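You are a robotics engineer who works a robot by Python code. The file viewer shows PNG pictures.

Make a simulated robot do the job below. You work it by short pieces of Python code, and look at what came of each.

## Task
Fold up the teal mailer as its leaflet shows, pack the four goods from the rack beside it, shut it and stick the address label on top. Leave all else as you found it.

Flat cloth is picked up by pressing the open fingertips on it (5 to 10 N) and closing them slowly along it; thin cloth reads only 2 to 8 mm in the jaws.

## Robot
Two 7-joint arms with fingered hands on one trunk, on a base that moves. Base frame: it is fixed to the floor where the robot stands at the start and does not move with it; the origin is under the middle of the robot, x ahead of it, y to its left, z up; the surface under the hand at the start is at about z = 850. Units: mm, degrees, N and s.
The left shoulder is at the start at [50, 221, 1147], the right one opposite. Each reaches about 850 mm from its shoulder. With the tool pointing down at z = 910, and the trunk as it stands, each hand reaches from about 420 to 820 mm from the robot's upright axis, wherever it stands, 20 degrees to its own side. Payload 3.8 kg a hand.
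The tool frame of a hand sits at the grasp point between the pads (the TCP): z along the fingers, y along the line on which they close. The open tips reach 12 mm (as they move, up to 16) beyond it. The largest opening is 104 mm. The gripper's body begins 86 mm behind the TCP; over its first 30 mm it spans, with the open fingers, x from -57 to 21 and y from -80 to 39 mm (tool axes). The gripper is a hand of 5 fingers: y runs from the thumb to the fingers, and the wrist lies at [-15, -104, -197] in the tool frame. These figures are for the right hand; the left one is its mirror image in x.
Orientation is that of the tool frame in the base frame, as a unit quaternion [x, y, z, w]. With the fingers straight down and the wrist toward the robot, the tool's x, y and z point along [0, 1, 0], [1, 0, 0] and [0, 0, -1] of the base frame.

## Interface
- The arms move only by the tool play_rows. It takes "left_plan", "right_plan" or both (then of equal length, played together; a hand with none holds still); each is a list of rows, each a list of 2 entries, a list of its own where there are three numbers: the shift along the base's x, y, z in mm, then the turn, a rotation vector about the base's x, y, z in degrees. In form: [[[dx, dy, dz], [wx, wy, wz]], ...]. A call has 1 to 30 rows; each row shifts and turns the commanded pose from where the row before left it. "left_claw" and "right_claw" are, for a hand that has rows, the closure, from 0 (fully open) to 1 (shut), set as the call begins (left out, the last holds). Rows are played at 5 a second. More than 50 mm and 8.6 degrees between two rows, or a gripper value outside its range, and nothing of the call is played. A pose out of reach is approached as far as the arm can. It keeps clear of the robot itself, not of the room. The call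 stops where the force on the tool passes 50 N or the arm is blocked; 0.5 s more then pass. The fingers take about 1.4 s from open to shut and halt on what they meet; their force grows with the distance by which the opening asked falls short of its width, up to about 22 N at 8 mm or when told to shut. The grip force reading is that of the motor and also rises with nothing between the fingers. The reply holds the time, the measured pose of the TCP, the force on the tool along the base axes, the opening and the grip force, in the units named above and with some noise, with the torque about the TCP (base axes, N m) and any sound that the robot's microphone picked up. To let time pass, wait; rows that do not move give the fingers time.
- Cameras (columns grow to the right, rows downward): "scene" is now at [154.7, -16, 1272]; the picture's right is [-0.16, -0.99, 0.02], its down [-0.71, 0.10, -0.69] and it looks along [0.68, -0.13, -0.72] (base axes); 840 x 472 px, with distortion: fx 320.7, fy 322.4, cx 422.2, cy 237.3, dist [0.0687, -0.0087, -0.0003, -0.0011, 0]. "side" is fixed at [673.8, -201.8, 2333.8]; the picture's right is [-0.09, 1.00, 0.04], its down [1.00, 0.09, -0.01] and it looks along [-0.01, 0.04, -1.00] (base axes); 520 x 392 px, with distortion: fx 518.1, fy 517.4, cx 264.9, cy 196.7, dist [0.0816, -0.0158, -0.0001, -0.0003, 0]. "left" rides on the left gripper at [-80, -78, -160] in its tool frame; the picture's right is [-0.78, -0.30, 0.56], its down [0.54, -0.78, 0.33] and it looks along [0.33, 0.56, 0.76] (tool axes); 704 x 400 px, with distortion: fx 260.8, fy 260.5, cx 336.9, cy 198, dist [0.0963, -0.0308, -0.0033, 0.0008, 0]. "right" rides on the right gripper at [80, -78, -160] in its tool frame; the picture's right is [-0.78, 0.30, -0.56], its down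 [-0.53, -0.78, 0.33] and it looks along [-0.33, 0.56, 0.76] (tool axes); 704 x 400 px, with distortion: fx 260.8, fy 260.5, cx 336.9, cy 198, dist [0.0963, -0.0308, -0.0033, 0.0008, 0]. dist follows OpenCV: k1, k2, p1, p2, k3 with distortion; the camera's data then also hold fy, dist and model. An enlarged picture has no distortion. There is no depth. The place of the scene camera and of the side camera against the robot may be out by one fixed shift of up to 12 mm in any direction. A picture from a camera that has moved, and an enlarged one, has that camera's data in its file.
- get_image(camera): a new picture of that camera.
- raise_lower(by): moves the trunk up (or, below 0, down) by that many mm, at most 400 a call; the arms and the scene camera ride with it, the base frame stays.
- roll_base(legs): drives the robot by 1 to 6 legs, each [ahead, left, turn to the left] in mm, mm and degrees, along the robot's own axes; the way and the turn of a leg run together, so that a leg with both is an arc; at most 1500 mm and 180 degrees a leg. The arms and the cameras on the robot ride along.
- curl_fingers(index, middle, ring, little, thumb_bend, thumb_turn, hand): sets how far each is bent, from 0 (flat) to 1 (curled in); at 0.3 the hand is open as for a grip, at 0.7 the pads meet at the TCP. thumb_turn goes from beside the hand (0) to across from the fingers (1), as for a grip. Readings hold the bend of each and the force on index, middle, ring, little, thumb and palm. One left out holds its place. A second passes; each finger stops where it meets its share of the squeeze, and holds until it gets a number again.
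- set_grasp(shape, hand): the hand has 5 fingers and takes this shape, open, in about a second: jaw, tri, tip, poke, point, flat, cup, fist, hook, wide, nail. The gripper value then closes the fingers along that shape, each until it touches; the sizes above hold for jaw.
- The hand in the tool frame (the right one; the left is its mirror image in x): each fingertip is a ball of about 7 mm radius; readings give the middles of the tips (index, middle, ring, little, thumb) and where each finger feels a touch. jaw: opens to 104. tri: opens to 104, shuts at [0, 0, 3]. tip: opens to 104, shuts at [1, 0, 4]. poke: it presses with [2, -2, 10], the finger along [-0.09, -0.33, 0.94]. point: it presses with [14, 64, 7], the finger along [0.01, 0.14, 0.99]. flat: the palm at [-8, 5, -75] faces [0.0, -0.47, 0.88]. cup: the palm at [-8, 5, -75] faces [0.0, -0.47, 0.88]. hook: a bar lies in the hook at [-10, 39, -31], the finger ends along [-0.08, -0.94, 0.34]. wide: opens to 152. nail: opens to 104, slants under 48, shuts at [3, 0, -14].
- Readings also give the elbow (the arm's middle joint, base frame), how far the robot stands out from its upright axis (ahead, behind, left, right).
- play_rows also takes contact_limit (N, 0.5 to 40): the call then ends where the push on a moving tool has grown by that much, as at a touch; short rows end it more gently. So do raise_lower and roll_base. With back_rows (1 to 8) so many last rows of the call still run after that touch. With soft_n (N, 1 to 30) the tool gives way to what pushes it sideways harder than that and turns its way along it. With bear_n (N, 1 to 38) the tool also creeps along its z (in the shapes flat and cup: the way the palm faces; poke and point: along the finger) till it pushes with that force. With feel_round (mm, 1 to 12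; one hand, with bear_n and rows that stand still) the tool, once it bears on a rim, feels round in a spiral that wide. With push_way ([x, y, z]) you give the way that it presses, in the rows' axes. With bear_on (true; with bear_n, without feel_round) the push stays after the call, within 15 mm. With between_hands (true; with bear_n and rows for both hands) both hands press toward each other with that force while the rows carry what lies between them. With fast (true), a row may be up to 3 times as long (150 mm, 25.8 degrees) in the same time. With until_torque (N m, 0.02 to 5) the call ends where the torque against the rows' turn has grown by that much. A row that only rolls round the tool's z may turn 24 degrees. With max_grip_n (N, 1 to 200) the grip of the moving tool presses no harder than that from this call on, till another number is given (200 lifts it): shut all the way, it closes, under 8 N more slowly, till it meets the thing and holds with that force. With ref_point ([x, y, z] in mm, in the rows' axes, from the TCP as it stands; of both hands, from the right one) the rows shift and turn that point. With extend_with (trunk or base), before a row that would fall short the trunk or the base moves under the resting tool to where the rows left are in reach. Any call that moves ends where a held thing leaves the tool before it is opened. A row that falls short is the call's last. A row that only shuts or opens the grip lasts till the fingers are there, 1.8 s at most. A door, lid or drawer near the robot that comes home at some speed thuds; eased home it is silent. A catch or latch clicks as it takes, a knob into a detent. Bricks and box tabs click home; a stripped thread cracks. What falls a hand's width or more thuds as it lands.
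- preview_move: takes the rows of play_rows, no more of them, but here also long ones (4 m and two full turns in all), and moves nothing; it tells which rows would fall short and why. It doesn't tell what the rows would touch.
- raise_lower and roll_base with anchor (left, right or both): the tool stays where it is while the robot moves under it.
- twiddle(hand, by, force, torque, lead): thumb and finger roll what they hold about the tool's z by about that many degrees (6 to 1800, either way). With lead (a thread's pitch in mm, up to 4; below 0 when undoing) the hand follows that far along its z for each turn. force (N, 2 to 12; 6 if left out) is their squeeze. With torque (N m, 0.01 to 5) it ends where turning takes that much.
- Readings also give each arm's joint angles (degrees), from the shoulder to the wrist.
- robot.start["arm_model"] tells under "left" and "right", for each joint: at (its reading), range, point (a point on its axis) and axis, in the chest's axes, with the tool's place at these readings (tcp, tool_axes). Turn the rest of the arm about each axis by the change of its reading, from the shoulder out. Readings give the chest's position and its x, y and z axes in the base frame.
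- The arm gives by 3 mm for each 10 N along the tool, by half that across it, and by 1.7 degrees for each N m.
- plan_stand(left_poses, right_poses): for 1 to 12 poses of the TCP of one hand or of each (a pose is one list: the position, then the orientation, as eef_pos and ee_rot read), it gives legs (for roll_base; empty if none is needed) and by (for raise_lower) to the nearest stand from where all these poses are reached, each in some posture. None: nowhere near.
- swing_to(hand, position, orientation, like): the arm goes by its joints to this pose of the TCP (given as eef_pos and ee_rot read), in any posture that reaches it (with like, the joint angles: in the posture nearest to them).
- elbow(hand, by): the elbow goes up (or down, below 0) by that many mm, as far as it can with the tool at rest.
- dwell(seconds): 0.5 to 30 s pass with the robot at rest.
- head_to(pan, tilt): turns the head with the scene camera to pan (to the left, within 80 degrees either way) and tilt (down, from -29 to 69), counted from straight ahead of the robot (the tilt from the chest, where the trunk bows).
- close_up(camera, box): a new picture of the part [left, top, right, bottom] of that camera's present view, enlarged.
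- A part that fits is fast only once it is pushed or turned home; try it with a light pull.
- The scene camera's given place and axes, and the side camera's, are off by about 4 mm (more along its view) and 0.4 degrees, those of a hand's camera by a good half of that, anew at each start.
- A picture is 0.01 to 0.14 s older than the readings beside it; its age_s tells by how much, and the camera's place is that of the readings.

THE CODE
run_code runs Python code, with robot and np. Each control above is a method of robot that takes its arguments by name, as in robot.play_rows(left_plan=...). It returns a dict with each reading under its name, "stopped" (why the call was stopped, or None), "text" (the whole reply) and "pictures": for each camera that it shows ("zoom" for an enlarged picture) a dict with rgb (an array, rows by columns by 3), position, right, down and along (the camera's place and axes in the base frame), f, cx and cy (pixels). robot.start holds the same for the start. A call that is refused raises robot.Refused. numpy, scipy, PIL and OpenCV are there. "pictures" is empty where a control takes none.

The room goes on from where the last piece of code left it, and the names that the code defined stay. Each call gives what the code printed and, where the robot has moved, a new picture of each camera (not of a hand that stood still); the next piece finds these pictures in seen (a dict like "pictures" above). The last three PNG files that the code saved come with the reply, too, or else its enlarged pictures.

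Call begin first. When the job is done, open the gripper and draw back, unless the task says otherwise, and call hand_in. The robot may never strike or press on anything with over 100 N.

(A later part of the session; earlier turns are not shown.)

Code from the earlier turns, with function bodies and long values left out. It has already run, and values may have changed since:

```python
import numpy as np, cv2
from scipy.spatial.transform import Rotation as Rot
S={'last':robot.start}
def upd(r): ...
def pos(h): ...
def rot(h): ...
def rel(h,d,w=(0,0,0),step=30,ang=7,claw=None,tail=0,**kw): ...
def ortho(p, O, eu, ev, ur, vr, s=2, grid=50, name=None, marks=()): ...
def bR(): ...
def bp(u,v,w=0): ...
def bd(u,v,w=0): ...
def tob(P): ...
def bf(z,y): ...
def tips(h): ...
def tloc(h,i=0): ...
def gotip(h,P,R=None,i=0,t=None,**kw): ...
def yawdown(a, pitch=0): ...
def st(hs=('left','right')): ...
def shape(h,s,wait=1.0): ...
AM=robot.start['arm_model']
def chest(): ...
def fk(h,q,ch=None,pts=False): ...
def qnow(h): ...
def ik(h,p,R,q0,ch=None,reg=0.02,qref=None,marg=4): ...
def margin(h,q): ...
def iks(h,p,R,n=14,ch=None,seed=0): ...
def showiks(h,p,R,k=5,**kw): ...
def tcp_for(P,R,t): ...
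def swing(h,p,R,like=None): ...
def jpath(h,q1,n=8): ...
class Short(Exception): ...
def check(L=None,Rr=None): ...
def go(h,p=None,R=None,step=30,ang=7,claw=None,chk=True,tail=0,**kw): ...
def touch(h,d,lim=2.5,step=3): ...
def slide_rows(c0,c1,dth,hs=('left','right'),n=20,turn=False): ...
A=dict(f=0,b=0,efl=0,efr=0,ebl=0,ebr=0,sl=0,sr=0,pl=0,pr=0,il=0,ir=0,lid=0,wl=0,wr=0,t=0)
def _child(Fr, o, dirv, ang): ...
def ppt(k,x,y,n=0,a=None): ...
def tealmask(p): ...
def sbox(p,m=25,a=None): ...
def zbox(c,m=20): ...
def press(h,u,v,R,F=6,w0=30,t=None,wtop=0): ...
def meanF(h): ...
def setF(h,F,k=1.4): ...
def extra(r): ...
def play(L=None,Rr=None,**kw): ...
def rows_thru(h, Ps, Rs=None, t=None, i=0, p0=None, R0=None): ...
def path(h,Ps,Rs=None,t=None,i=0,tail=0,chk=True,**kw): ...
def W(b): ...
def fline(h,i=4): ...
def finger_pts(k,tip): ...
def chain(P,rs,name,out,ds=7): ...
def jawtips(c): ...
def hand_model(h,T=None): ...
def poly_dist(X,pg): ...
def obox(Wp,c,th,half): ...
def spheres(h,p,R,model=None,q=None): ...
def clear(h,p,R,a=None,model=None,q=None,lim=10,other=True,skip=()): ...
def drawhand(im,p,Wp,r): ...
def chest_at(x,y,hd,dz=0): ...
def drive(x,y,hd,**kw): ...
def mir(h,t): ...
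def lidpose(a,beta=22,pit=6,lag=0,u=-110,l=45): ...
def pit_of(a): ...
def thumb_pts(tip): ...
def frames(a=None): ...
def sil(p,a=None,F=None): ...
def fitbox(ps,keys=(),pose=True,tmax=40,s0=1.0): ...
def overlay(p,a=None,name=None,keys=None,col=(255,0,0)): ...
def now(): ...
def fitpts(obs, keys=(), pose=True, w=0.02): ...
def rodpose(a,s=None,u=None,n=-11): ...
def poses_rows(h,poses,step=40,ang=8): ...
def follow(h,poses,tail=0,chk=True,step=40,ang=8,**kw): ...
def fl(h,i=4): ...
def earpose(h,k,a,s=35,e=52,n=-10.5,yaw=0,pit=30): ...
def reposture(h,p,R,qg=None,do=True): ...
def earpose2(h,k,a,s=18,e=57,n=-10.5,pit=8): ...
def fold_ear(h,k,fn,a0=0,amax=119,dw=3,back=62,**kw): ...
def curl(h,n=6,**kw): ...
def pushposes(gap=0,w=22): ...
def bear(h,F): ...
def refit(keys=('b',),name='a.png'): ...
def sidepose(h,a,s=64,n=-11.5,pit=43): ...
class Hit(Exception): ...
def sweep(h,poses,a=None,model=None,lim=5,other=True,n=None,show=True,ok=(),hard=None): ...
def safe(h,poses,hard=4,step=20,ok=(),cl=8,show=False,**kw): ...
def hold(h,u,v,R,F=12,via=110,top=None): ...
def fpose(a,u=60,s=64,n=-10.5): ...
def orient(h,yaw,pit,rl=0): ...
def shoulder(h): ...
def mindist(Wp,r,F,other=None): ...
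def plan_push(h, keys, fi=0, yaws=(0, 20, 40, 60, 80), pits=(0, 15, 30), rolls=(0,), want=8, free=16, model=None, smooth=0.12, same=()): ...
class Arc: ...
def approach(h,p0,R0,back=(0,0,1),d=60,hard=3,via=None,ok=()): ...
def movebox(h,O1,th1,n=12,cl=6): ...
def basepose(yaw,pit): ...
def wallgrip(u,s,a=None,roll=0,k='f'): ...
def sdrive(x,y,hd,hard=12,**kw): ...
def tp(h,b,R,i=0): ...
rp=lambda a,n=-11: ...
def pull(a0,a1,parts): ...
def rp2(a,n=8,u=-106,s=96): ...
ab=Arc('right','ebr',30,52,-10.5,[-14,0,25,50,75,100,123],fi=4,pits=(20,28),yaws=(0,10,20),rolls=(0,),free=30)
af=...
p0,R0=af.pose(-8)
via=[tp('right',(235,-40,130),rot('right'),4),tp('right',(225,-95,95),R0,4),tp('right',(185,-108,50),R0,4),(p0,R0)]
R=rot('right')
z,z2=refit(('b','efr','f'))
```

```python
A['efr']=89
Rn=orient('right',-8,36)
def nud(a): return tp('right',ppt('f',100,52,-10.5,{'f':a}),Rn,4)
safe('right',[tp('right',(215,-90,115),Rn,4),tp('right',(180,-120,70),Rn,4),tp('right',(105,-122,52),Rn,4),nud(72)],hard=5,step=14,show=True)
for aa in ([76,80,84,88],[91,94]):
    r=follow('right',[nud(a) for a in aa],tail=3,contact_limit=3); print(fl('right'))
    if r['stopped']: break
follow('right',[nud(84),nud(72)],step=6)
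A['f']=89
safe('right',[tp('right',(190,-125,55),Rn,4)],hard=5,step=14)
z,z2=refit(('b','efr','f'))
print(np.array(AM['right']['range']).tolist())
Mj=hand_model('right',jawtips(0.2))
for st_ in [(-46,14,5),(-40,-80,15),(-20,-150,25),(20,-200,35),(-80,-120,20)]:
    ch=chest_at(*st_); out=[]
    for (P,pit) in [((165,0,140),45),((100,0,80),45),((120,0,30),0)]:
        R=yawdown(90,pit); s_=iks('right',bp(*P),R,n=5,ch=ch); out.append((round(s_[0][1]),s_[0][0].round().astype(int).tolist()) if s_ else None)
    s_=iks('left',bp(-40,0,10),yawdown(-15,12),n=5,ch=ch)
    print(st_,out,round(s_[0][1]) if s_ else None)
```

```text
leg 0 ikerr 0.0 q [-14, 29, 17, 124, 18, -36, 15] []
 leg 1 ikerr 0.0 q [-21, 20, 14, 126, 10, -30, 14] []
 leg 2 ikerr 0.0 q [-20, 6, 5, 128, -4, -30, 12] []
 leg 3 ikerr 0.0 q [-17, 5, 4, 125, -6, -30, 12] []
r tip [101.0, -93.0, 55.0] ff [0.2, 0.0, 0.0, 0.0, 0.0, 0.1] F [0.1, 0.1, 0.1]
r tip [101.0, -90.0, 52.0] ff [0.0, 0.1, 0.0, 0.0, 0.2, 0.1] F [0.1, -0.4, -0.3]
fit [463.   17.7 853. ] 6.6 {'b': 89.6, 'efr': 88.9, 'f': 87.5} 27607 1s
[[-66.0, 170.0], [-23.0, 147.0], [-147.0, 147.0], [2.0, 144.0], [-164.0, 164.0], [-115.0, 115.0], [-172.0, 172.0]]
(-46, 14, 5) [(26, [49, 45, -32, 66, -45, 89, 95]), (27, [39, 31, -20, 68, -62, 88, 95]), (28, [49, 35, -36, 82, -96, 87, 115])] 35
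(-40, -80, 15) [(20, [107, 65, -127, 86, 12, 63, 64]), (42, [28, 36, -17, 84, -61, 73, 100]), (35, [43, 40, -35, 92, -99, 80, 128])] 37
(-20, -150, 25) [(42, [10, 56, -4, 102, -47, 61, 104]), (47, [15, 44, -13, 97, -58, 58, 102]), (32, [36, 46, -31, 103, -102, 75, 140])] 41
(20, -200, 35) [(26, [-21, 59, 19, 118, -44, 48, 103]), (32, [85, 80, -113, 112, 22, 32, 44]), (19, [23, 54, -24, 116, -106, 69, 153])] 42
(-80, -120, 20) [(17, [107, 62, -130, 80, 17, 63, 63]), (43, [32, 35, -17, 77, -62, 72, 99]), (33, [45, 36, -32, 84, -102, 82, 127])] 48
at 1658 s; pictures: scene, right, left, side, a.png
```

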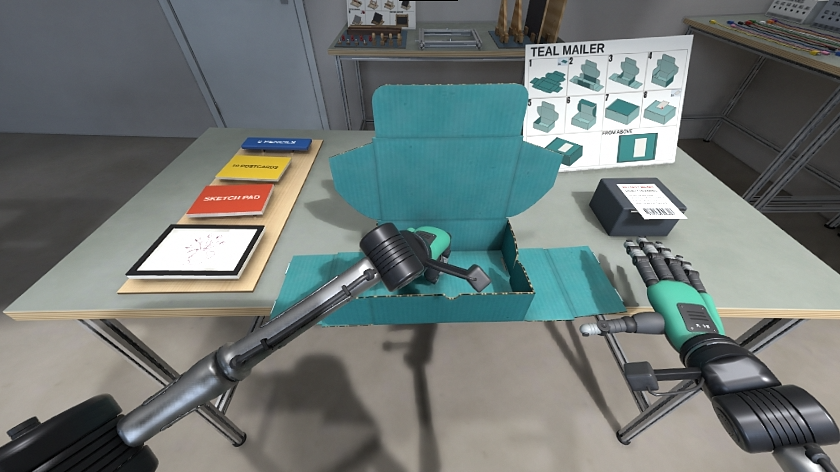

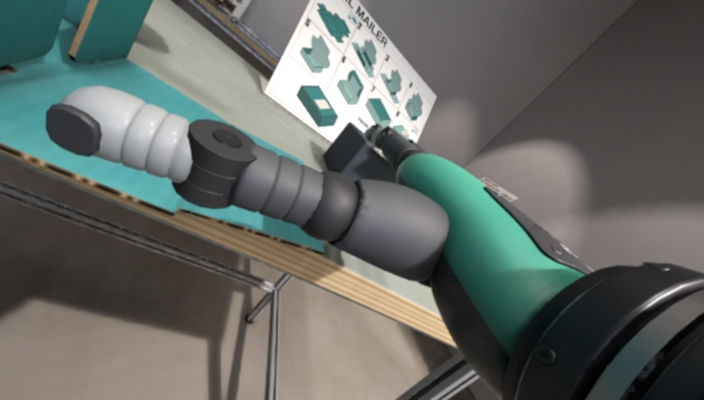

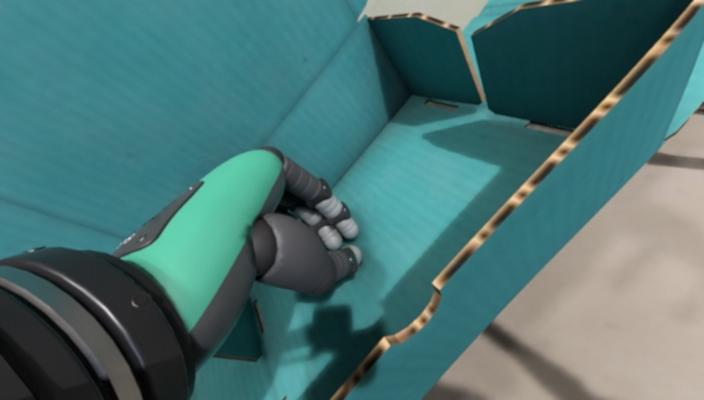

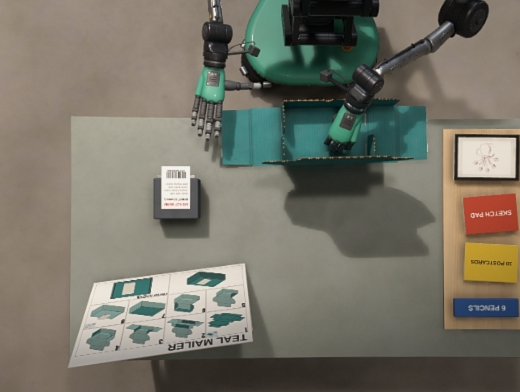

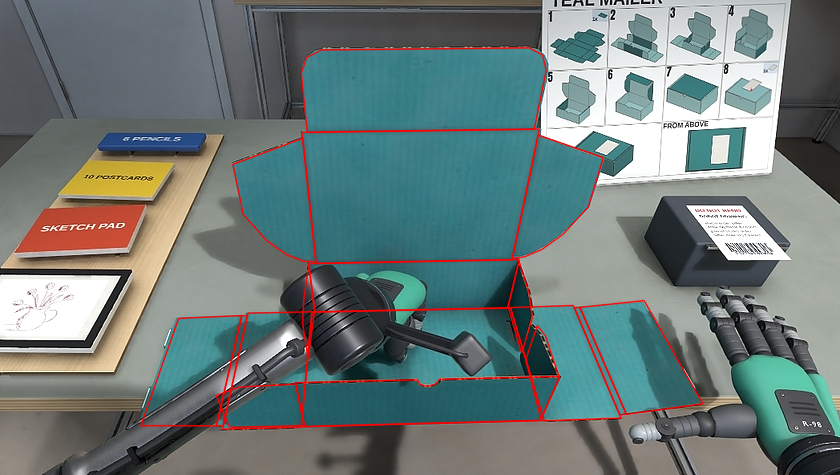

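```python
rel('right',[0,0,0],tail=1,max_grip_n=200)
curl('right',index=0,middle=0,ring=0,little=0,thumb_bend=0,thumb_turn=0)
print(fl('left'))
oth=spheres('left',pos('left'),rot('left'),None,qnow('left')); q=qnow('right')
for a in (-10,0,10,25,45,70,91):
    p,R=sidepose('right',a); q,e=ik('right',p,R,q); print(a,q.round(),round(e,1),tob(p+R.apply(tloc('right',0))).round(),clear('right',p,R,{'sr':max(a,1)},None,q,lim=14,other=oth))
```

```text
right bend [0.0, 0.0, 0.0, 0.0, 0.07, 0.0] tips [[11.6, 96.1, -25.3], [-9.8, 106.3, -19.7], [-31.9, 97.4, -24.5], [-52.1, 75.7, -37.2], [107.9, -44.2, -88.7]]
l tip [-16.0, 7.0, 8.0] ff [0.1, 0.1, 0.1, 0.1, 13.1, 0.1] F [0.3, -0.1, 13.3]
-10 [-33.   7.   3. 110.  -8.   8.  15.] 0.0 [187. -66. -22.] [(-8.8, 'middle', 'table'), (0.3, 'ring', 'table'), (3.1, 'index', 'table'), (6.8, 'index', 'sr'), (10.9, 'middle', 'pr'), (10.9, 'middle', 'sr'), (12.1, 'middle', 'ir')]
0 [-34.   8.   3. 113.  -7.   6.  15.] 0.0 [190. -66. -12.] [(-8.9, 'middle', 'table'), (-4.0, 'index', 'sr'), (0.2, 'middle', 'pr'), (0.2, 'ring', 'table'), (0.7, 'middle', 'ir'), (1.4, 'middle', 'sr'), (3.1, 'index', 'table'), (5.4, 'ring', 'ir'), (8.7, 'index', 'pr'), (13.9, 'ring', 'pr')]
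10 [-34.   9.   4. 115.  -7.   4.  15.] 0.0 [191. -65.  -0.] [(-5.0, 'index', 'sr'), (-0.9, 'middle', 'table'), (-0.0, 'ring', 'table'), (2.1, 'middle', 'pr'), (2.4, 'index', 'table'), (2.5, 'middle', 'ir'), (3.1, 'middle', 'sr'), (7.3, 'index', 'pr'), (9.9, 'ring', 'ir')]
25 [-35.  13.   4. 119.  -8.   1.  15.] 0.0 [189. -62.  17.] [(-4.5, 'index', 'sr'), (6.0, 'index', 'pr'), (6.2, 'middle', 'pr'), (6.7, 'middle', 'sr'), (6.8, 'middle', 'ir'), (12.7, 'index', 'ir'), (13.5, 'index', 'table')]
45 [-34.  17.   3. 122.  -8.  -4.  14.] 0.0 [179. -52.  37.] [(-3.3, 'index', 'sr'), (3.2, 'index', 'pr'), (9.5, 'index', 'ir'), (11.1, 'middle', 'pr'), (11.1, 'middle', 'sr'), (12.3, 'middle', 'ir')]
70 [-34.  19.   2. 127. -11.  -9.  11.] 0.0 [159. -50.  56.] [(-0.9, 'index', 'sr'), (3.4, 'index', 'pr'), (9.2, 'index', 'ir')]
91 [-34.  16.  -1. 130. -15. -13.   8.] 0.0 [136. -50.  64.] [(0.9, 'index', 'sr'), (2.7, 'index', 'efr'), (5.4, 'index', 'pr'), (8.1, 'index', 'f'), (10.9, 'index', 'ir')]
at 1663 s; pictures: scene, side
```

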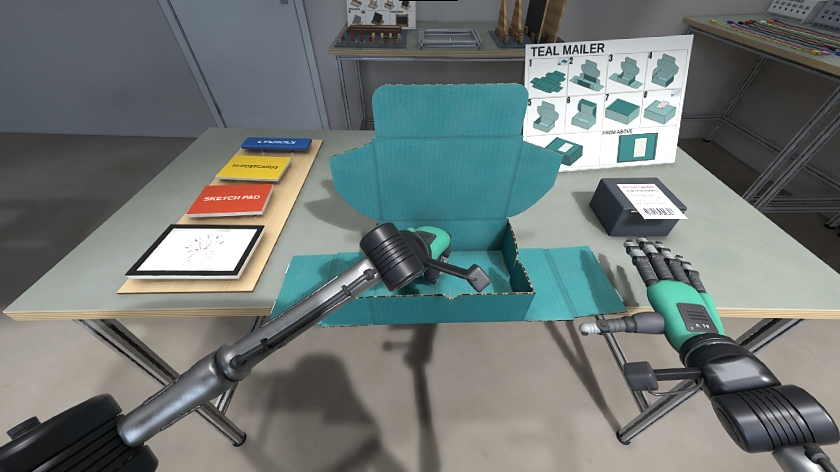

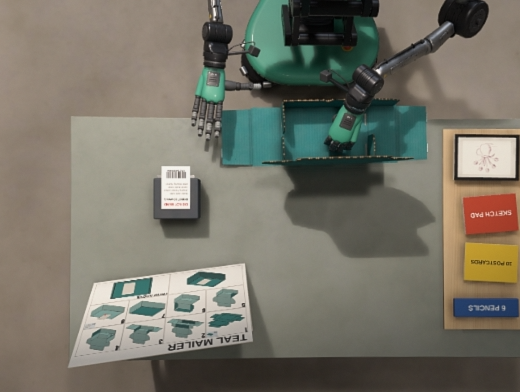

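```python
safe('right',[tp('right',(215,-125,60),orient('right',0,40),0)],hard=5,step=20,cl=0,show=True)
curl('right',index=0,middle=0.6,ring=0.6,little=0.6,thumb_bend=0,thumb_turn=0)
q=qnow('right')
for a in (-10,0,10,25,45,70,91):
    p,R=sidepose('right',a); q,e=ik('right',p,R,q); print(a,q.round(),round(e,1),clear('right',p,R,{'sr':max(a,1)},None,q,lim=10,other=oth))
p0,R0=sidepose('right',-10)
via=[(p0+bd(0,-45,50),R0),(p0+bd(0,-40,0),R0),(p0,R0)]
sweep('right',via,lim=10)
```

```text
leg 0 ikerr 0.0 q [-52, 13, 11, 134, -6, 0, 23] []
right bend [0.0, 0.6, 0.59, 0.45, 0.06, 0.0] tips [[11.6, 96.1, -25.3], [-11.2, 21.1, 2.3], [-27.8, 20.8, 1.1], [-44.9, 40.9, -12.1], [107.9, -44.2, -88.7]]
-10 [-33.   7.   3. 110. -10.   8.  17.] 0.0 [(3.1, 'index', 'table'), (6.8, 'index', 'sr')]
0 [-34.   8.   4. 113. -10.   6.  18.] 0.0 [(-4.0, 'index', 'sr'), (3.1, 'index', 'table'), (8.7, 'index', 'pr')]
10 [-34.   9.   4. 115. -10.   4.  18.] 0.0 [(-5.0, 'index', 'sr'), (2.4, 'index', 'table'), (7.3, 'index', 'pr')]
25 [-35.  13.   4. 119. -10.   1.  18.] 0.0 [(-4.5, 'index', 'sr'), (6.0, 'index', 'pr')]
45 [-34.  17.   3. 122. -11.  -4.  17.] 0.0 [(-3.3, 'index', 'sr'), (3.2, 'index', 'pr'), (9.5, 'index', 'ir')]
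70 [-34.  19.   2. 127. -13.  -9.  14.] 0.0 [(-0.9, 'index', 'sr'), (3.4, 'index', 'pr'), (9.2, 'index', 'ir')]
91 [-34.  17.  -1. 130. -18. -14.  10.] 0.0 [(0.9, 'index', 'sr'), (2.7, 'index', 'efr'), (5.4, 'index', 'pr'), (8.1, 'index', 'f')]
 leg 0 ikerr 0.0 q [-45, 7, 5, 125, -10, 6, 18] []
 leg 1 ikerr 0.0 q [-40, 5, 4, 114, -11, 12, 17] []
 leg 2 ikerr 0.0 q [-33, 7, 3, 110, -11, 8, 17] [(3.1, 'index', 'table'), (6.8, 'index', 'sr')]
at 1670 s; pictures: scene, right, side
```

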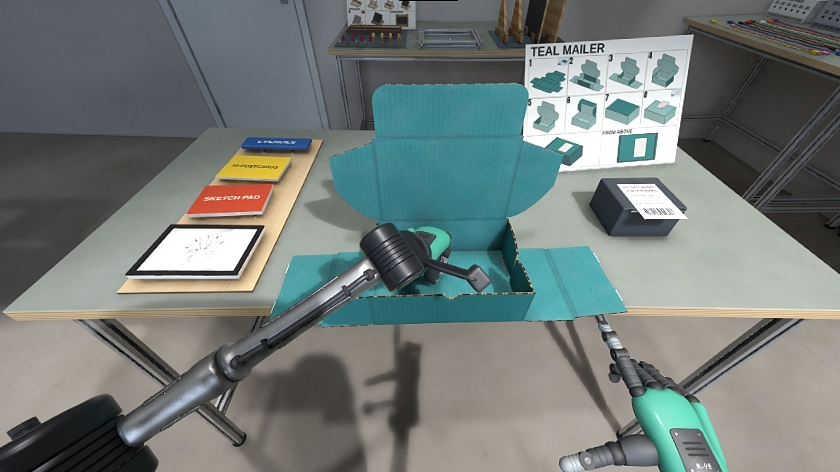

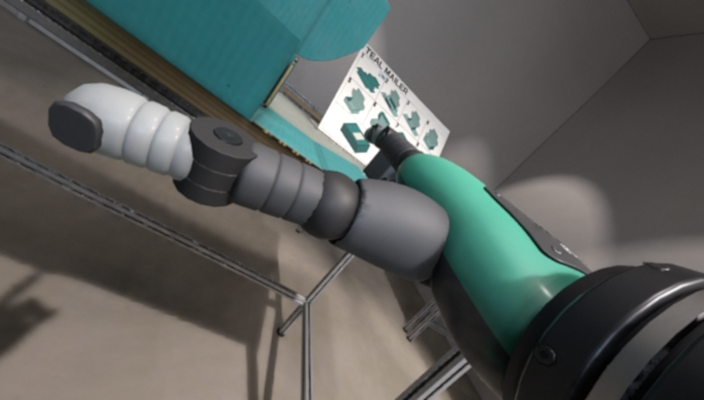

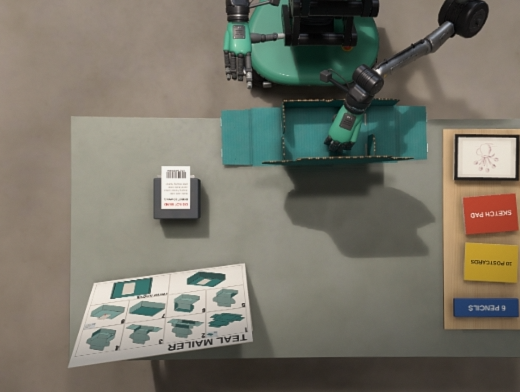

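```python
src='''
def runarc(h,fn,a0,a1,parts=4,da=3,fmax=5,hmin=6,i=0):
    o='left' if h=='right' else 'right'
    for aa in np.array_split(np.linspace(a0,a1,int(abs(a1-a0)/da)+2)[1:],parts):
        r=follow(h,[fn(a) for a in aa],tail=3,contact_limit=fmax+2); hf=meanF(o)[2]
        print(' ',round(aa[-1]),fl(h,i),'hold %.1f'%hf)
        if r['stopped'] or np.linalg.norm(meanF(h))>fmax or hf<hmin: raise Hit('halt')
'''
open('lib26.py','w').write(src); exec(src)
safe('right',via[:2],hard=5,step=14)
safe('right',via[2:],hard=2,step=6,cl=3)
runarc('right',lambda a: sidepose('right',a),-10,70,parts=5,fmax=4)
A['sr']=70
z,z2=refit(('sr','pr','b'))
```

```text
8 r tip [191.0, -65.0, -3.0] ff [0.2, 0.0, 0.0, 0.1, 0.1, 0.0] F [-0.1, -0.3, -0.1] hold 13.2
  26 r tip [190.0, -60.0, 19.0] ff [0.8, 0.1, 0.0, 0.0, 0.1, 0.0] F [-0.0, -0.2, -0.6] hold 13.3
  40 r tip [181.0, -55.0, 32.0] ff [1.3, 0.0, 0.0, 0.1, 0.1, 0.0] F [0.4, 0.4, -0.8] hold 13.3
  55 r tip [174.0, -51.0, 43.0] ff [1.4, 0.1, 0.1, 0.1, 0.0, 0.1] F [0.8, 0.0, -0.6] hold 14.8
  70 r tip [162.0, -48.0, 50.0] ff [1.3, 0.0, 0.0, 0.0, 0.1, 0.0] F [0.8, -0.2, -0.1] hold 14.7
fit [462.8  17.4 853. ] 6.4 {'sr': 78.0, 'pr': -2.7, 'b': 89.6} 24783 0s
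at 1688 s; pictures: scene, right, side, a.png
```

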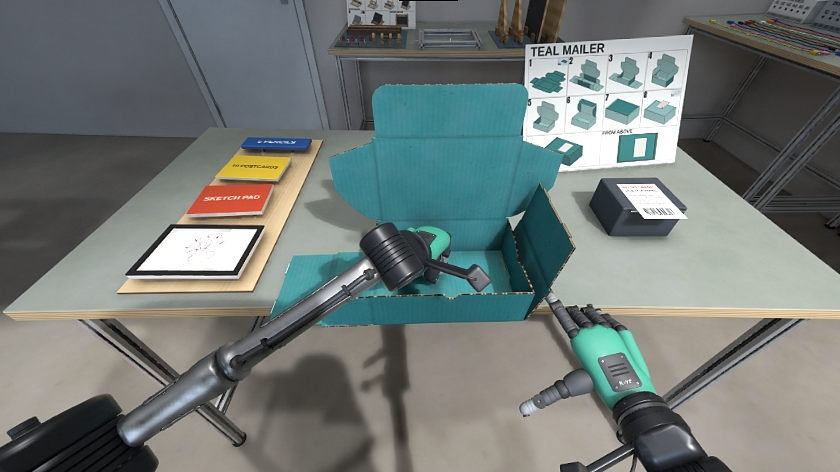

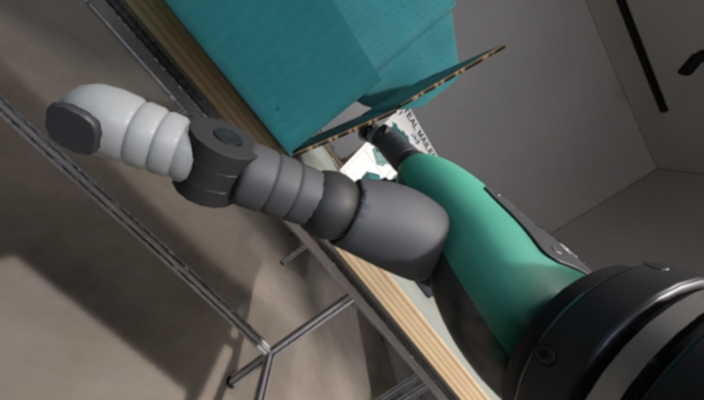

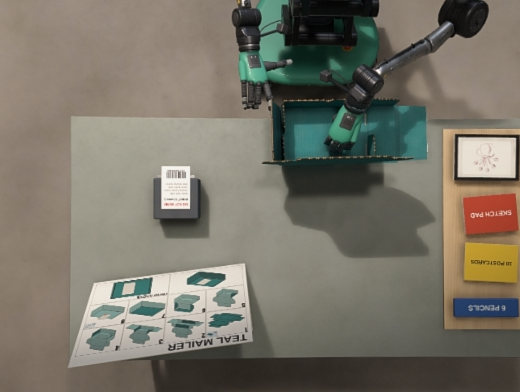

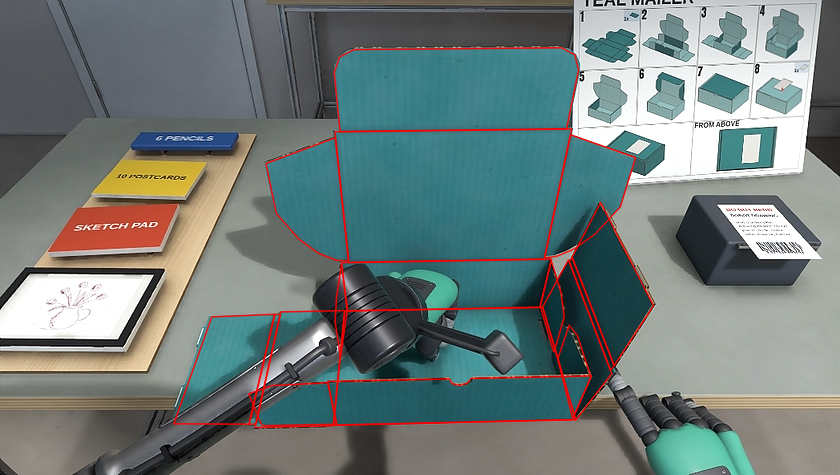

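```python
runarc('right',lambda a: sidepose('right',a),70,89,parts=3,da=2,fmax=4)
upd(robot.dwell(seconds=2))
A['sr']=89; z,z2=refit(('sr','pr','b'),name='b.png')
follow('right',[sidepose('right',a) for a in (80,72,64,56,48)],tail=2)
A['sr']=68
R=rot('right')
safe('right',[tp('right',(215,-75,45),R,0),tp('right',(260,-90,70),R,0)],hard=3,step=14)
z,z2=refit(('sr','pr','b'))
```

```text
78 r tip [147.0, -52.0, 60.0] ff [1.4, 0.0, 0.0, 0.1, 0.0, 0.0] F [0.9, 0.1, 0.0] hold 14.7
  83 r tip [144.0, -49.0, 74.0] ff [1.1, 0.0, 0.0, 0.0, 0.0, 0.0] F [1.3, 0.3, -0.4] hold 14.7
  89 r tip [141.0, -50.0, 72.0] ff [1.2, 0.1, 0.0, 0.0, 0.1, 0.1] F [1.4, 0.2, -0.6] hold 14.5
fit [463.   17.4 853. ] 6.6 {'sr': 88.6, 'pr': -2.7, 'b': 89.6} 25418 1s
fit [463.   17.4 853. ] 6.6 {'sr': 60.0, 'pr': -0.7, 'b': 89.6} 19773 0s
at 1703 s; pictures: scene, right, side, b.png, a.png
```

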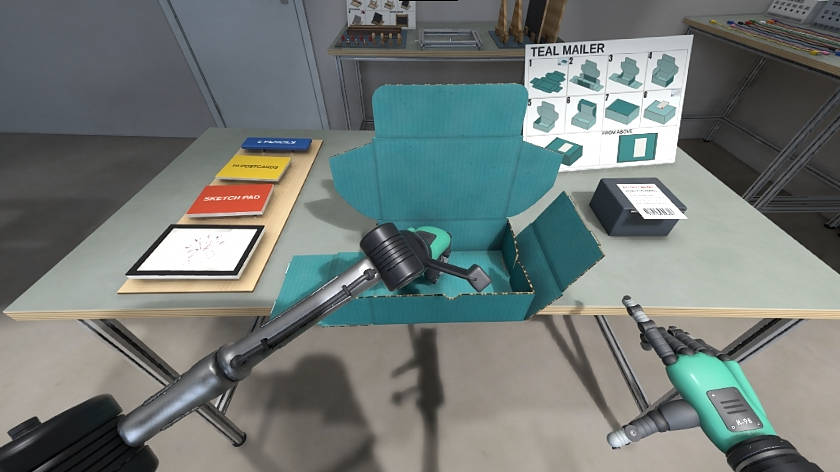

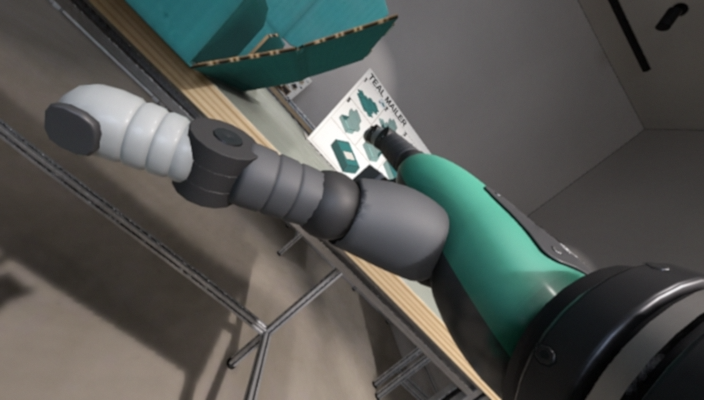

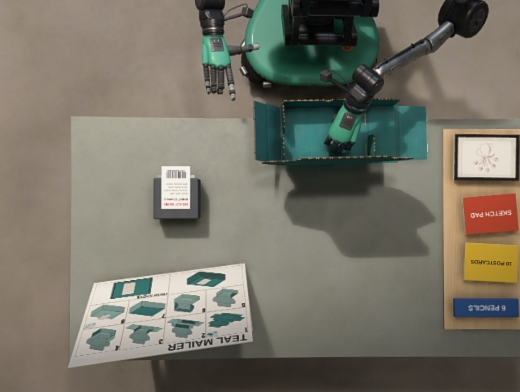

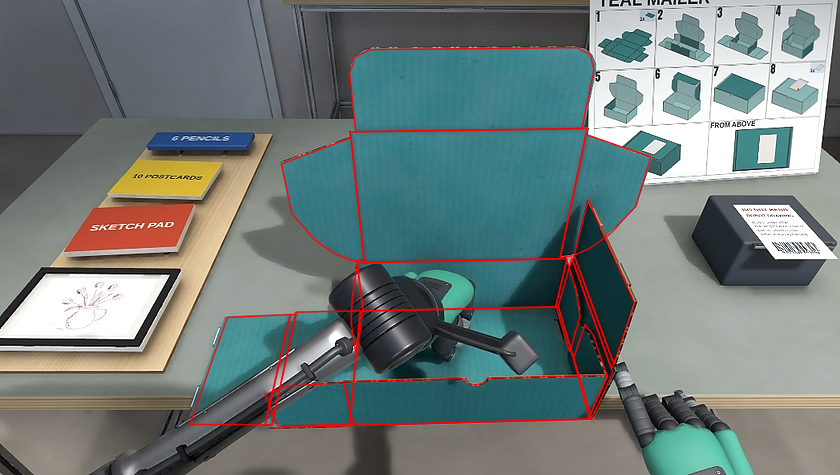

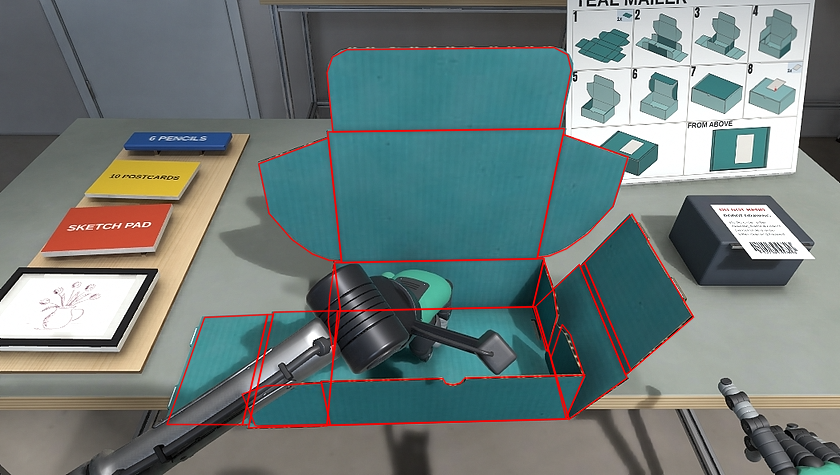

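```python
src='''
def rollang(h,sr,Th):
    n='r' if h=='right' else 'l'; return {'s'+n:sr,'p'+n:Th/2,'i'+n:Th/2}
def rollpose(h,sr,Th,r=52,st=32,v0=-8,Th0=70,nf=-10.3,nt=-10.3):
    n='r' if h=='right' else 'l'; sg=1 if h=='right' else -1
    a=rollang(h,sr,Th); P=ppt('i'+n,v0,r,nf,a)
    a2=rollang(h,90 if Th<Th0 else sr,max(Th,Th0)); P2=ppt('i'+n,v0,r,nf,a2); T=ppt('s'+n,v0,st,nt,a2)
    d=P2-T; L=np.hypot(d[0],d[2]); tilt=np.degrees(np.arctan2(d[2],-sg*d[0]))
    c=float(np.clip((119-L)/104,0,1)); R=yawdown(sg*90,tilt+np.degrees(np.arctan2(1.6,L)))
    tip=np.array([0,59-52*c,4.0]); return W(P)-R.apply(tip),R,c,tilt
def robotframe(x,y,z,yaw,pit):
    bx,by,bh=S['last']['robot x, y, heading']
    return Rot.from_euler('z',bh,degrees=True).apply([x,y,z])+[bx,by,0],basepose(bh+yaw,pit)
def home(h,z=1075,x=470,y=215):
    sg=1 if h=='left' else -1; return robotframe(x,sg*y,z,-sg*12,15)
'''
open('lib27.py','w').write(src); exec(src)
states=[(52,4),(60,4),(75,14),(90,28),(90,50),(90,70),(90,90),(90,110),(90,135),(90,160),(90,180)]
for stand in [(-20,-140,24)]:
    ch=chest_at(*stand); q=np.array([10,56,-4,102,-47,61,104.])
    for sr,Th in states:
        p,R,c,t=rollpose('right',sr,Th); q,e=ik('right',p,R,q,ch)
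        print((sr,Th),'c %.2f tilt %.0f'%(c,t),q.round().astype(int).tolist(),round(e,1),clear('right',p,R,rollang('right',max(sr,60),Th),hand_model('right',jawtips(c)),lim=7,other=False)[:7])
```

```text
(52, 4) c 0.17 tilt 54 [2, 49, 4, 84, -38, 80, 84] 0.0 []
(60, 4) c 0.17 tilt 54 [2, 49, 3, 87, -39, 77, 86] 0.0 [(0.3, 'middle', 'ir'), (0.7, 'index', 'ir'), (1.3, 'ring', 'ir')]
(75, 14) c 0.17 tilt 54 [4, 48, 1, 93, -41, 71, 90] 0.0 [(0.3, 'middle', 'ir'), (1.0, 'index', 'ir'), (2.9, 'ring', 'ir')]
(90, 28) c 0.17 tilt 54 [8, 45, -5, 96, -45, 65, 93] 0.0 [(0.3, 'middle', 'ir'), (1.1, 'index', 'ir'), (4.1, 'ring', 'ir')]
(90, 50) c 0.17 tilt 54 [10, 43, -8, 95, -47, 63, 92] 0.0 [(0.3, 'middle', 'ir'), (1.1, 'index', 'ir'), (4.4, 'ring', 'ir')]
(90, 70) c 0.17 tilt 54 [11, 41, -10, 93, -48, 63, 91] 0.0 [(-0.0, 'thumb', 'sr'), (0.3, 'middle', 'ir'), (1.0, 'index', 'ir'), (2.1, 'thumb', 'efr'), (4.2, 'ring', 'ir')]
(90, 90) c 0.25 tilt 43 [14, 46, -15, 97, -56, 58, 99] 0.0 [(-0.1, 'thumb', 'sr'), (0.3, 'middle', 'ir'), (0.8, 'index', 'ir'), (2.0, 'thumb', 'efr'), (3.9, 'ring', 'ir')]
(90, 110) c 0.36 tilt 33 [19, 50, -20, 101, -65, 56, 109] 0.0 [(-0.2, 'thumb', 'sr'), (0.3, 'middle', 'ir'), (0.7, 'index', 'ir'), (2.0, 'thumb', 'efr'), (3.5, 'ring', 'ir')]
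(90, 135) c 0.52 tilt 20 [26, 53, -27, 103, -78, 58, 123] 0.0 [(-0.2, 'thumb', 'sr'), (0.3, 'middle', 'ir'), (0.5, 'index', 'ir'), (1.9, 'thumb', 'efr'), (2.8, 'ring', 'ir')]
(90, 160) c 0.71 tilt 6 [35, 52, -34, 105, -91, 65, 135] 0.0 [(-0.2, 'thumb', 'sr'), (0.3, 'middle', 'ir'), (0.4, 'index', 'ir'), (1.9, 'thumb', 'efr'), (2.1, 'ring', 'ir'), (5.7, 'little', 'ir')]
(90, 180) c 0.88 tilt -7 [42, 50, -40, 105, -100, 74, 143] 0.0 [(-0.1, 'thumb', 'sr'), (0.3, 'index', 'ir'), (0.3, 'middle', 'ir'), (1.6, 'ring', 'ir'), (2.0, 'thumb', 'efr'), (3.8, 'little', 'ir')]
at 1703 s; pictures: none, as the robot has not moved
```

```python
R=rot('right')
safe('right',[tp('right',(300,-40,100),orient('right',5,35),0),(bp(330,-10,170),orient('right',10,22))],hard=8,step=20,cl=0,show=True)
shape('right','jaw',1); rel('right',[0,0,0],claw=0.17,tail=10,max_grip_n=12)
safe('left',[(pos('left')+bd(0,0,140),rot('left'))],hard=-3,step=15)
safe('left',[(bp(-90,-40,210),yawdown(-20,14))],hard=8,step=25,cl=0,show=True)
print(S['last']['right_fingertips'],qnow('left').round(),qnow('right').round())
```

```text
leg 0 ikerr 0.0 q [-48, 48, 26, 127, 14, -9, 37] []
 leg 1 ikerr 0.0 q [-59, 82, 62, 119, 69, -32, 19] []
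 leg 0 ikerr 0.0 q [49, 27, -37, 130, 28, -97, 38] []
[[6.4, 49.6, 3.8], [-11.3, 50.1, 3.8], [-27.6, 50.6, 0.5], [-42.6, 50.0, -14.7], [-0.3, -50.1, 2.7]] [ 49.  28. -38. 130.  28. -97.  38.] [-44.  80.  49. 118.  70. -34.  16.]
at 1720 s; pictures: scene, right, left, side
```

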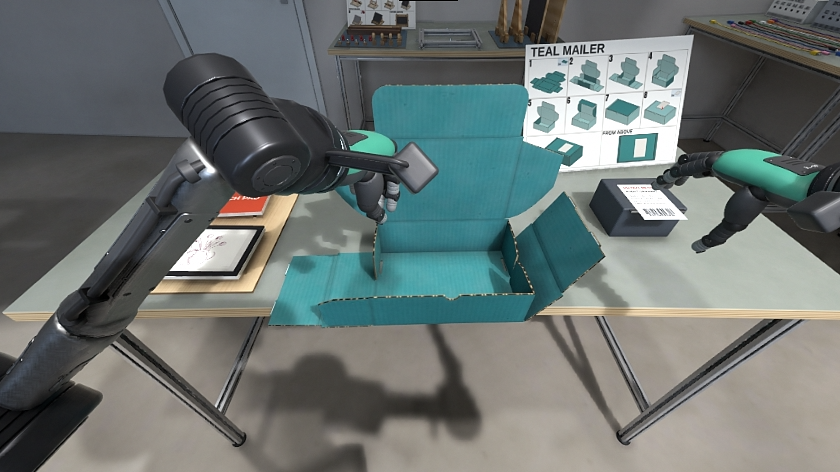

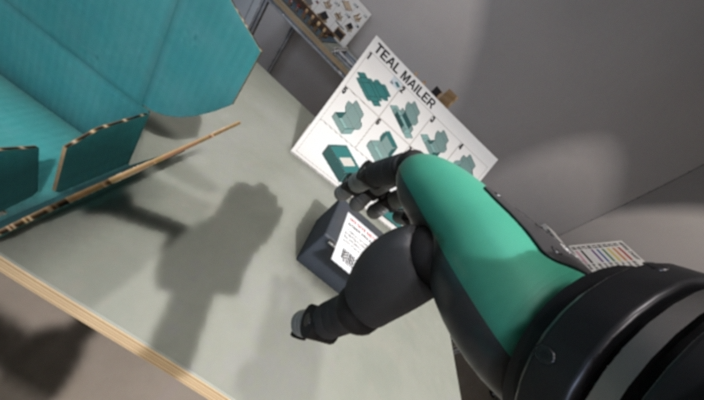

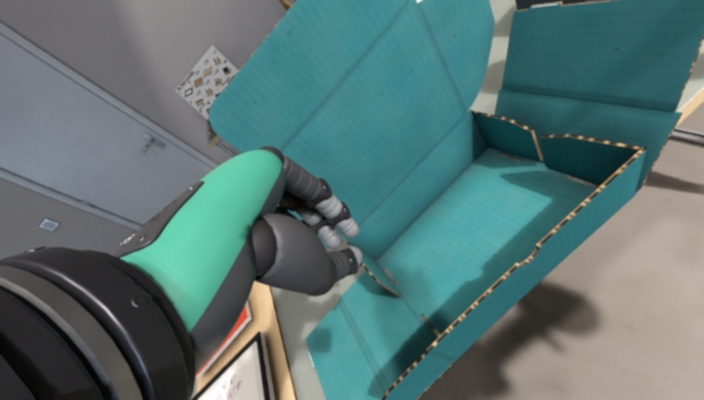

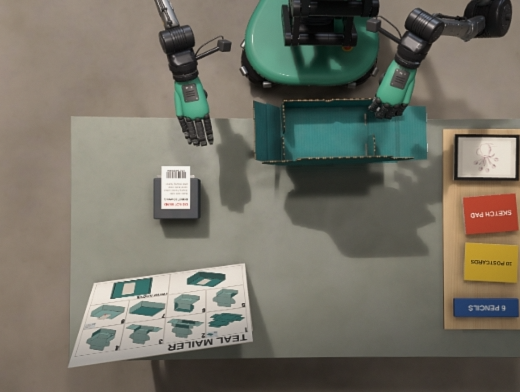

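```python
sdrive(-25,-140,24)
upd(robot.head_to(pan=-4,tilt=42))
z,z2=refit(('sr','f','b'))
Rl=yawdown(-8,14)
hold('left',-35,10,Rl,F=14,via=135,top=[(bp(-60,-10,190),yawdown(-8,14))])
oth=spheres('left',pos('left'),rot('left'),None,qnow('left')); q=qnow('right')
p0,R0,c0,_=rollpose('right',50,4)
via=[(bp(320,30,190),yawdown(55,35)),(p0+bd(50,0,55),R0),(p0+bd(25,0,5),R0),(p0,R0)]
sweep('right',via,lim=25)
```

```text
base [-27.1, -140.2, 23.3] None stops so far: 1, the hardest at 53 N
fit [462.   17.2 853. ] 6.5 {'sr': 60.0, 'f': 88.3, 'b': 89.4} 22174 0s
stopped: stopped in row 8 (left hand): the force on the tool changed by as much as was asked; the comman
l tip [-37.0, 11.0, 9.0] ff [0.0, 0.1, 0.0, 0.0, 14.2, 0.1] F [-1.2, -3.4, 11.4]
 leg 0 ikerr 0.0 q [-30, 60, 44, 114, 119, -47, -50] []
 leg 1 ikerr 0.0 q [2, 51, 13, 82, 142, -87, -89] []
 leg 2 ikerr 0.0 q [4, 46, 7, 79, 138, -86, -94] [(22.6, 'thumb', 'table')]
 leg 3 ikerr 0.0 q [5, 45, 5, 81, 137, -83, -94] [(17.6, 'thumb', 'table'), (24.2, 'middle', 'ir'), (24.6, 'index', 'ir')]
at 1738 s; pictures: scene, right, left, side, a.png
```

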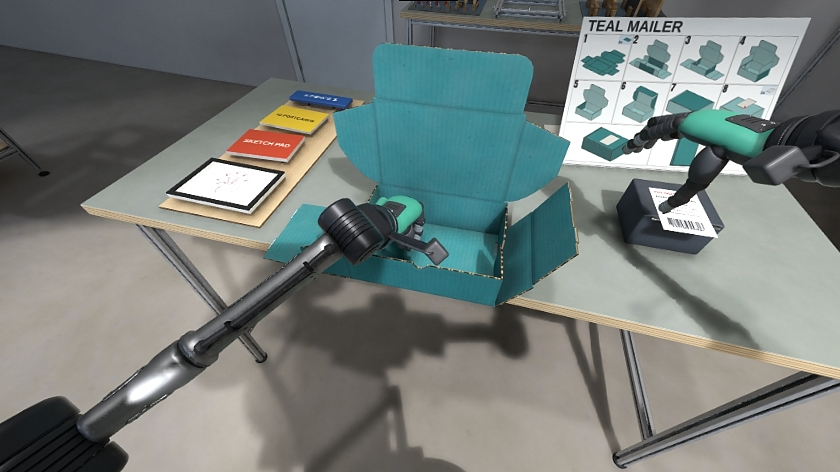

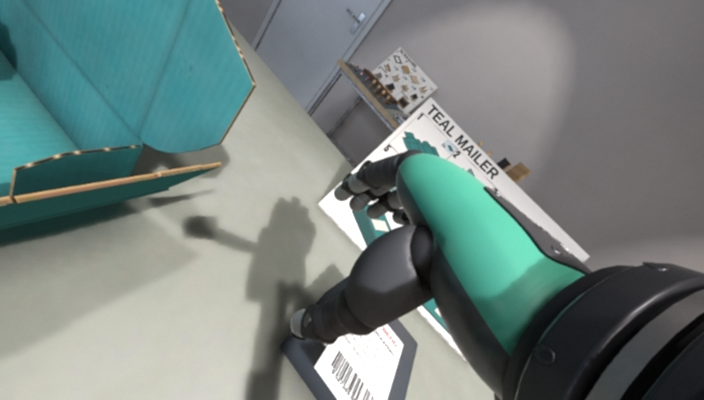

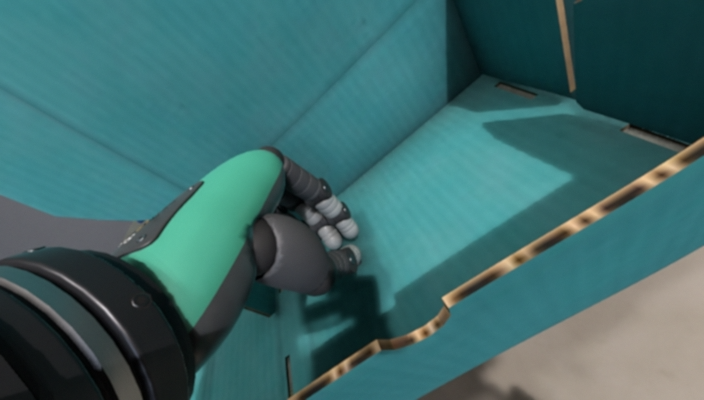

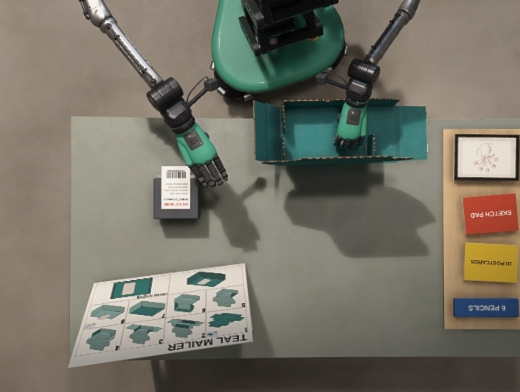

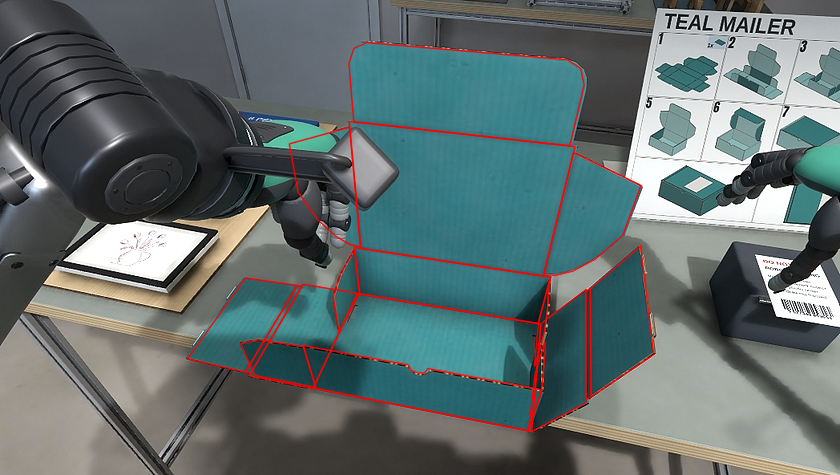

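```python
safe('right',via[:2],hard=10,step=25,cl=0)
safe('right',via[2:],hard=8,step=12)
q=qnow('right'); print(q.round())
for sr,Th in states[1:]:
    p,R,c,t=rollpose('right',sr,Th); q,e=ik('right',p,R,q)
    print((sr,Th),q.round().astype(int).tolist(),round(e,1),[x for x in clear('right',p,R,rollang('right',max(sr,60),Th),hand_model('right',jawtips(c)),q,lim=25,other=oth) if x[2] not in('ir','sr','pr','efr','ebr')][:5], [x for x in clear('left',pos('left'),rot('left'),rollang('right',sr,Th),lim=25,other=False) if x[2]=='ir'])
z=zbox('scene',40); overlay(z,name='a.png')
```

```text
[  5.  45.   4.  81. 138. -83. -94.]
(60, 4) [5, 45, 4, 85, 137, -79, -91] 0.0 [] []
(75, 14) [7, 44, 1, 91, 135, -73, -87] 0.0 [] []
(90, 28) [10, 41, -4, 94, 131, -67, -85] 0.0 [] []
(90, 50) [12, 39, -7, 93, 129, -66, -86] 0.0 [] []
(90, 70) [13, 37, -9, 92, 128, -65, -87] 0.0 [] []
(90, 90) [15, 42, -13, 96, 120, -61, -79] 0.0 [] []
(90, 110) [19, 46, -18, 99, 111, -59, -70] 0.0 [] []
(90, 135) [26, 49, -25, 102, 99, -61, -57] 0.0 [] []
(90, 160) [34, 49, -32, 103, 87, -68, -45] 0.0 [] []
(90, 180) [41, 47, -38, 103, 78, -76, -38] 0.0 [(21.5, 'middle', 'base'), (21.6, 'index', 'base'), (24.5, 'middle', 'table'), (24.6, 'index', 'table')] []
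at 1744 s; pictures: scene, right, side, a.png
```

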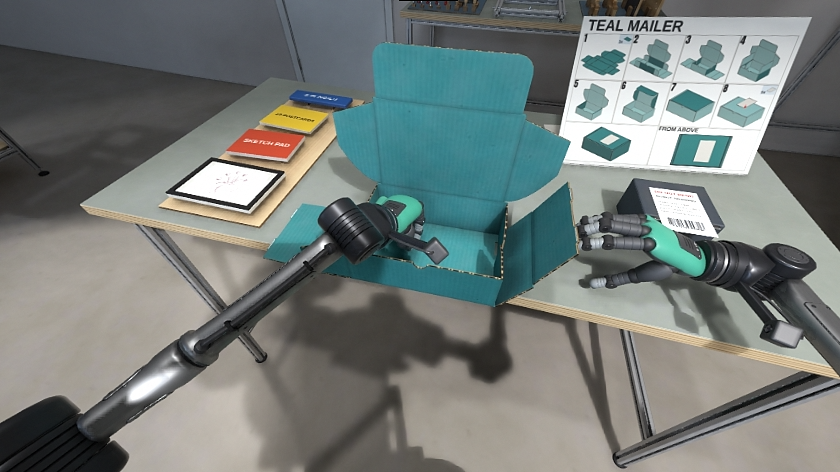

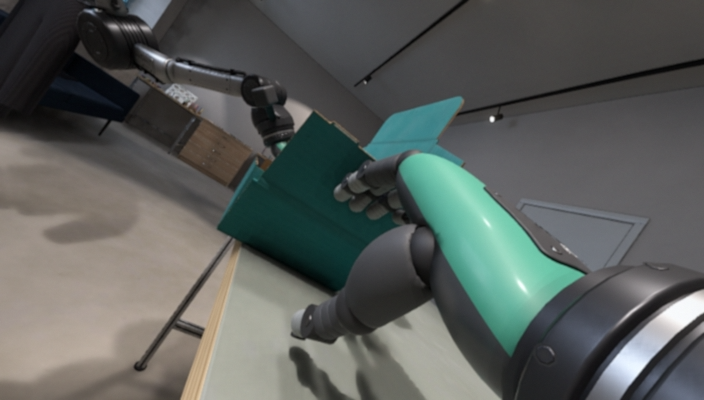

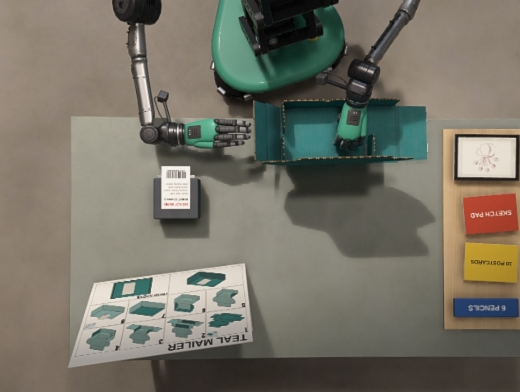

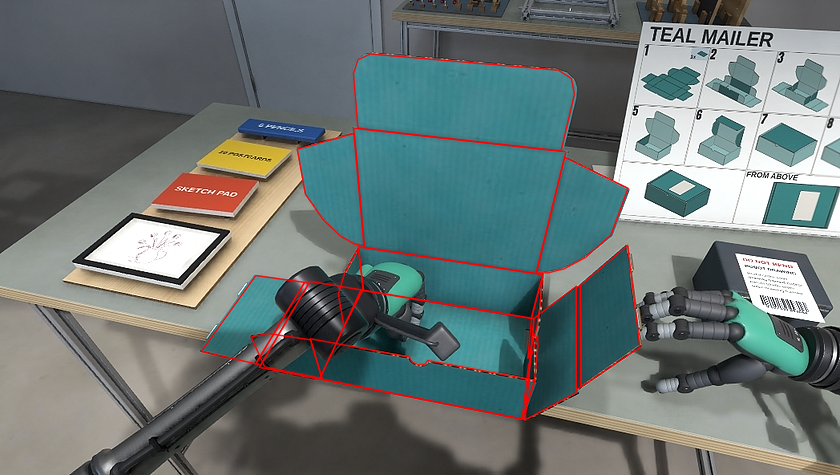

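```python
src='''
def rollrun(h,sts,n=4,fmax=7,hmin=6,**kw):
    o='left' if h=='right' else 'right'
    for s0,s1 in zip(sts[:-1],sts[1:]):
        P=[rollpose(h,*(np.array(s0)+(np.array(s1)-np.array(s0))*t),**kw) for t in np.linspace(0,1,n+1)[1:]]
        k={h+'_claw':P[-1][2]} if abs(P[-1][2]-S.get(h+'c',-1))>0.01 else {}
        S[h+'c']=P[-1][2]
        r=follow(h,[x[:2] for x in P],tail=3,contact_limit=fmax+2,**k); hf=meanF(o)[2]
        print(s1,fl(h,1),'th',tob(tips(h)[4]).round().tolist(),'hold %.1f'%hf, extra(r)[:0])
        if r['stopped'] or np.linalg.norm(meanF(h))>fmax or hf<hmin: raise Hit('halt')
'''
open('lib28.py','w').write(src); exec(src)
S['rightc']=0.17
rollrun('right',[(50,4),(62,6),(75,14),(88,26),(90,42),(90,58)])
A.update(rollang('right',90,58))
z=zbox('scene',40); z2=zbox('side',30); overlay(z,name='a.png'); overlay(z2,name='b.png')
```

```text
(62, 6) r tip [195.0, 3.0, 120.0] ff [0.0, 0.0, 0.0, 0.1, 0.0, 0.0] F [-0.1, -0.0, 0.3] th [253.0, -8.0, 39.0] hold 14.1 
(75, 14) r tip [160.0, 3.0, 138.0] ff [0.4, 0.1, 0.1, 0.0, 0.1, 0.0] F [0.4, 0.2, -0.2] th [218.0, -8.0, 56.0] hold 14.3 
(88, 26) r tip [116.0, 5.0, 140.0] ff [0.0, 0.8, 0.0, 0.1, 0.0, 0.1] F [0.4, -0.2, -0.0] th [176.0, -5.0, 58.0] hold 14.6 
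(90, 42) r tip [97.0, 3.0, 133.0] ff [0.1, 0.9, 0.1, 0.0, 0.0, 0.1] F [0.9, -0.4, 0.4] th [156.0, -8.0, 52.0] hold 13.8 
(90, 58) r tip [83.0, 1.0, 125.0] ff [0.0, 1.6, 0.1, 0.0, 0.0, 0.1] F [1.4, -0.2, 0.7] th [142.0, -9.0, 42.0] hold 14.3
at 1755 s; pictures: scene, right, side, a.png, b.png
```

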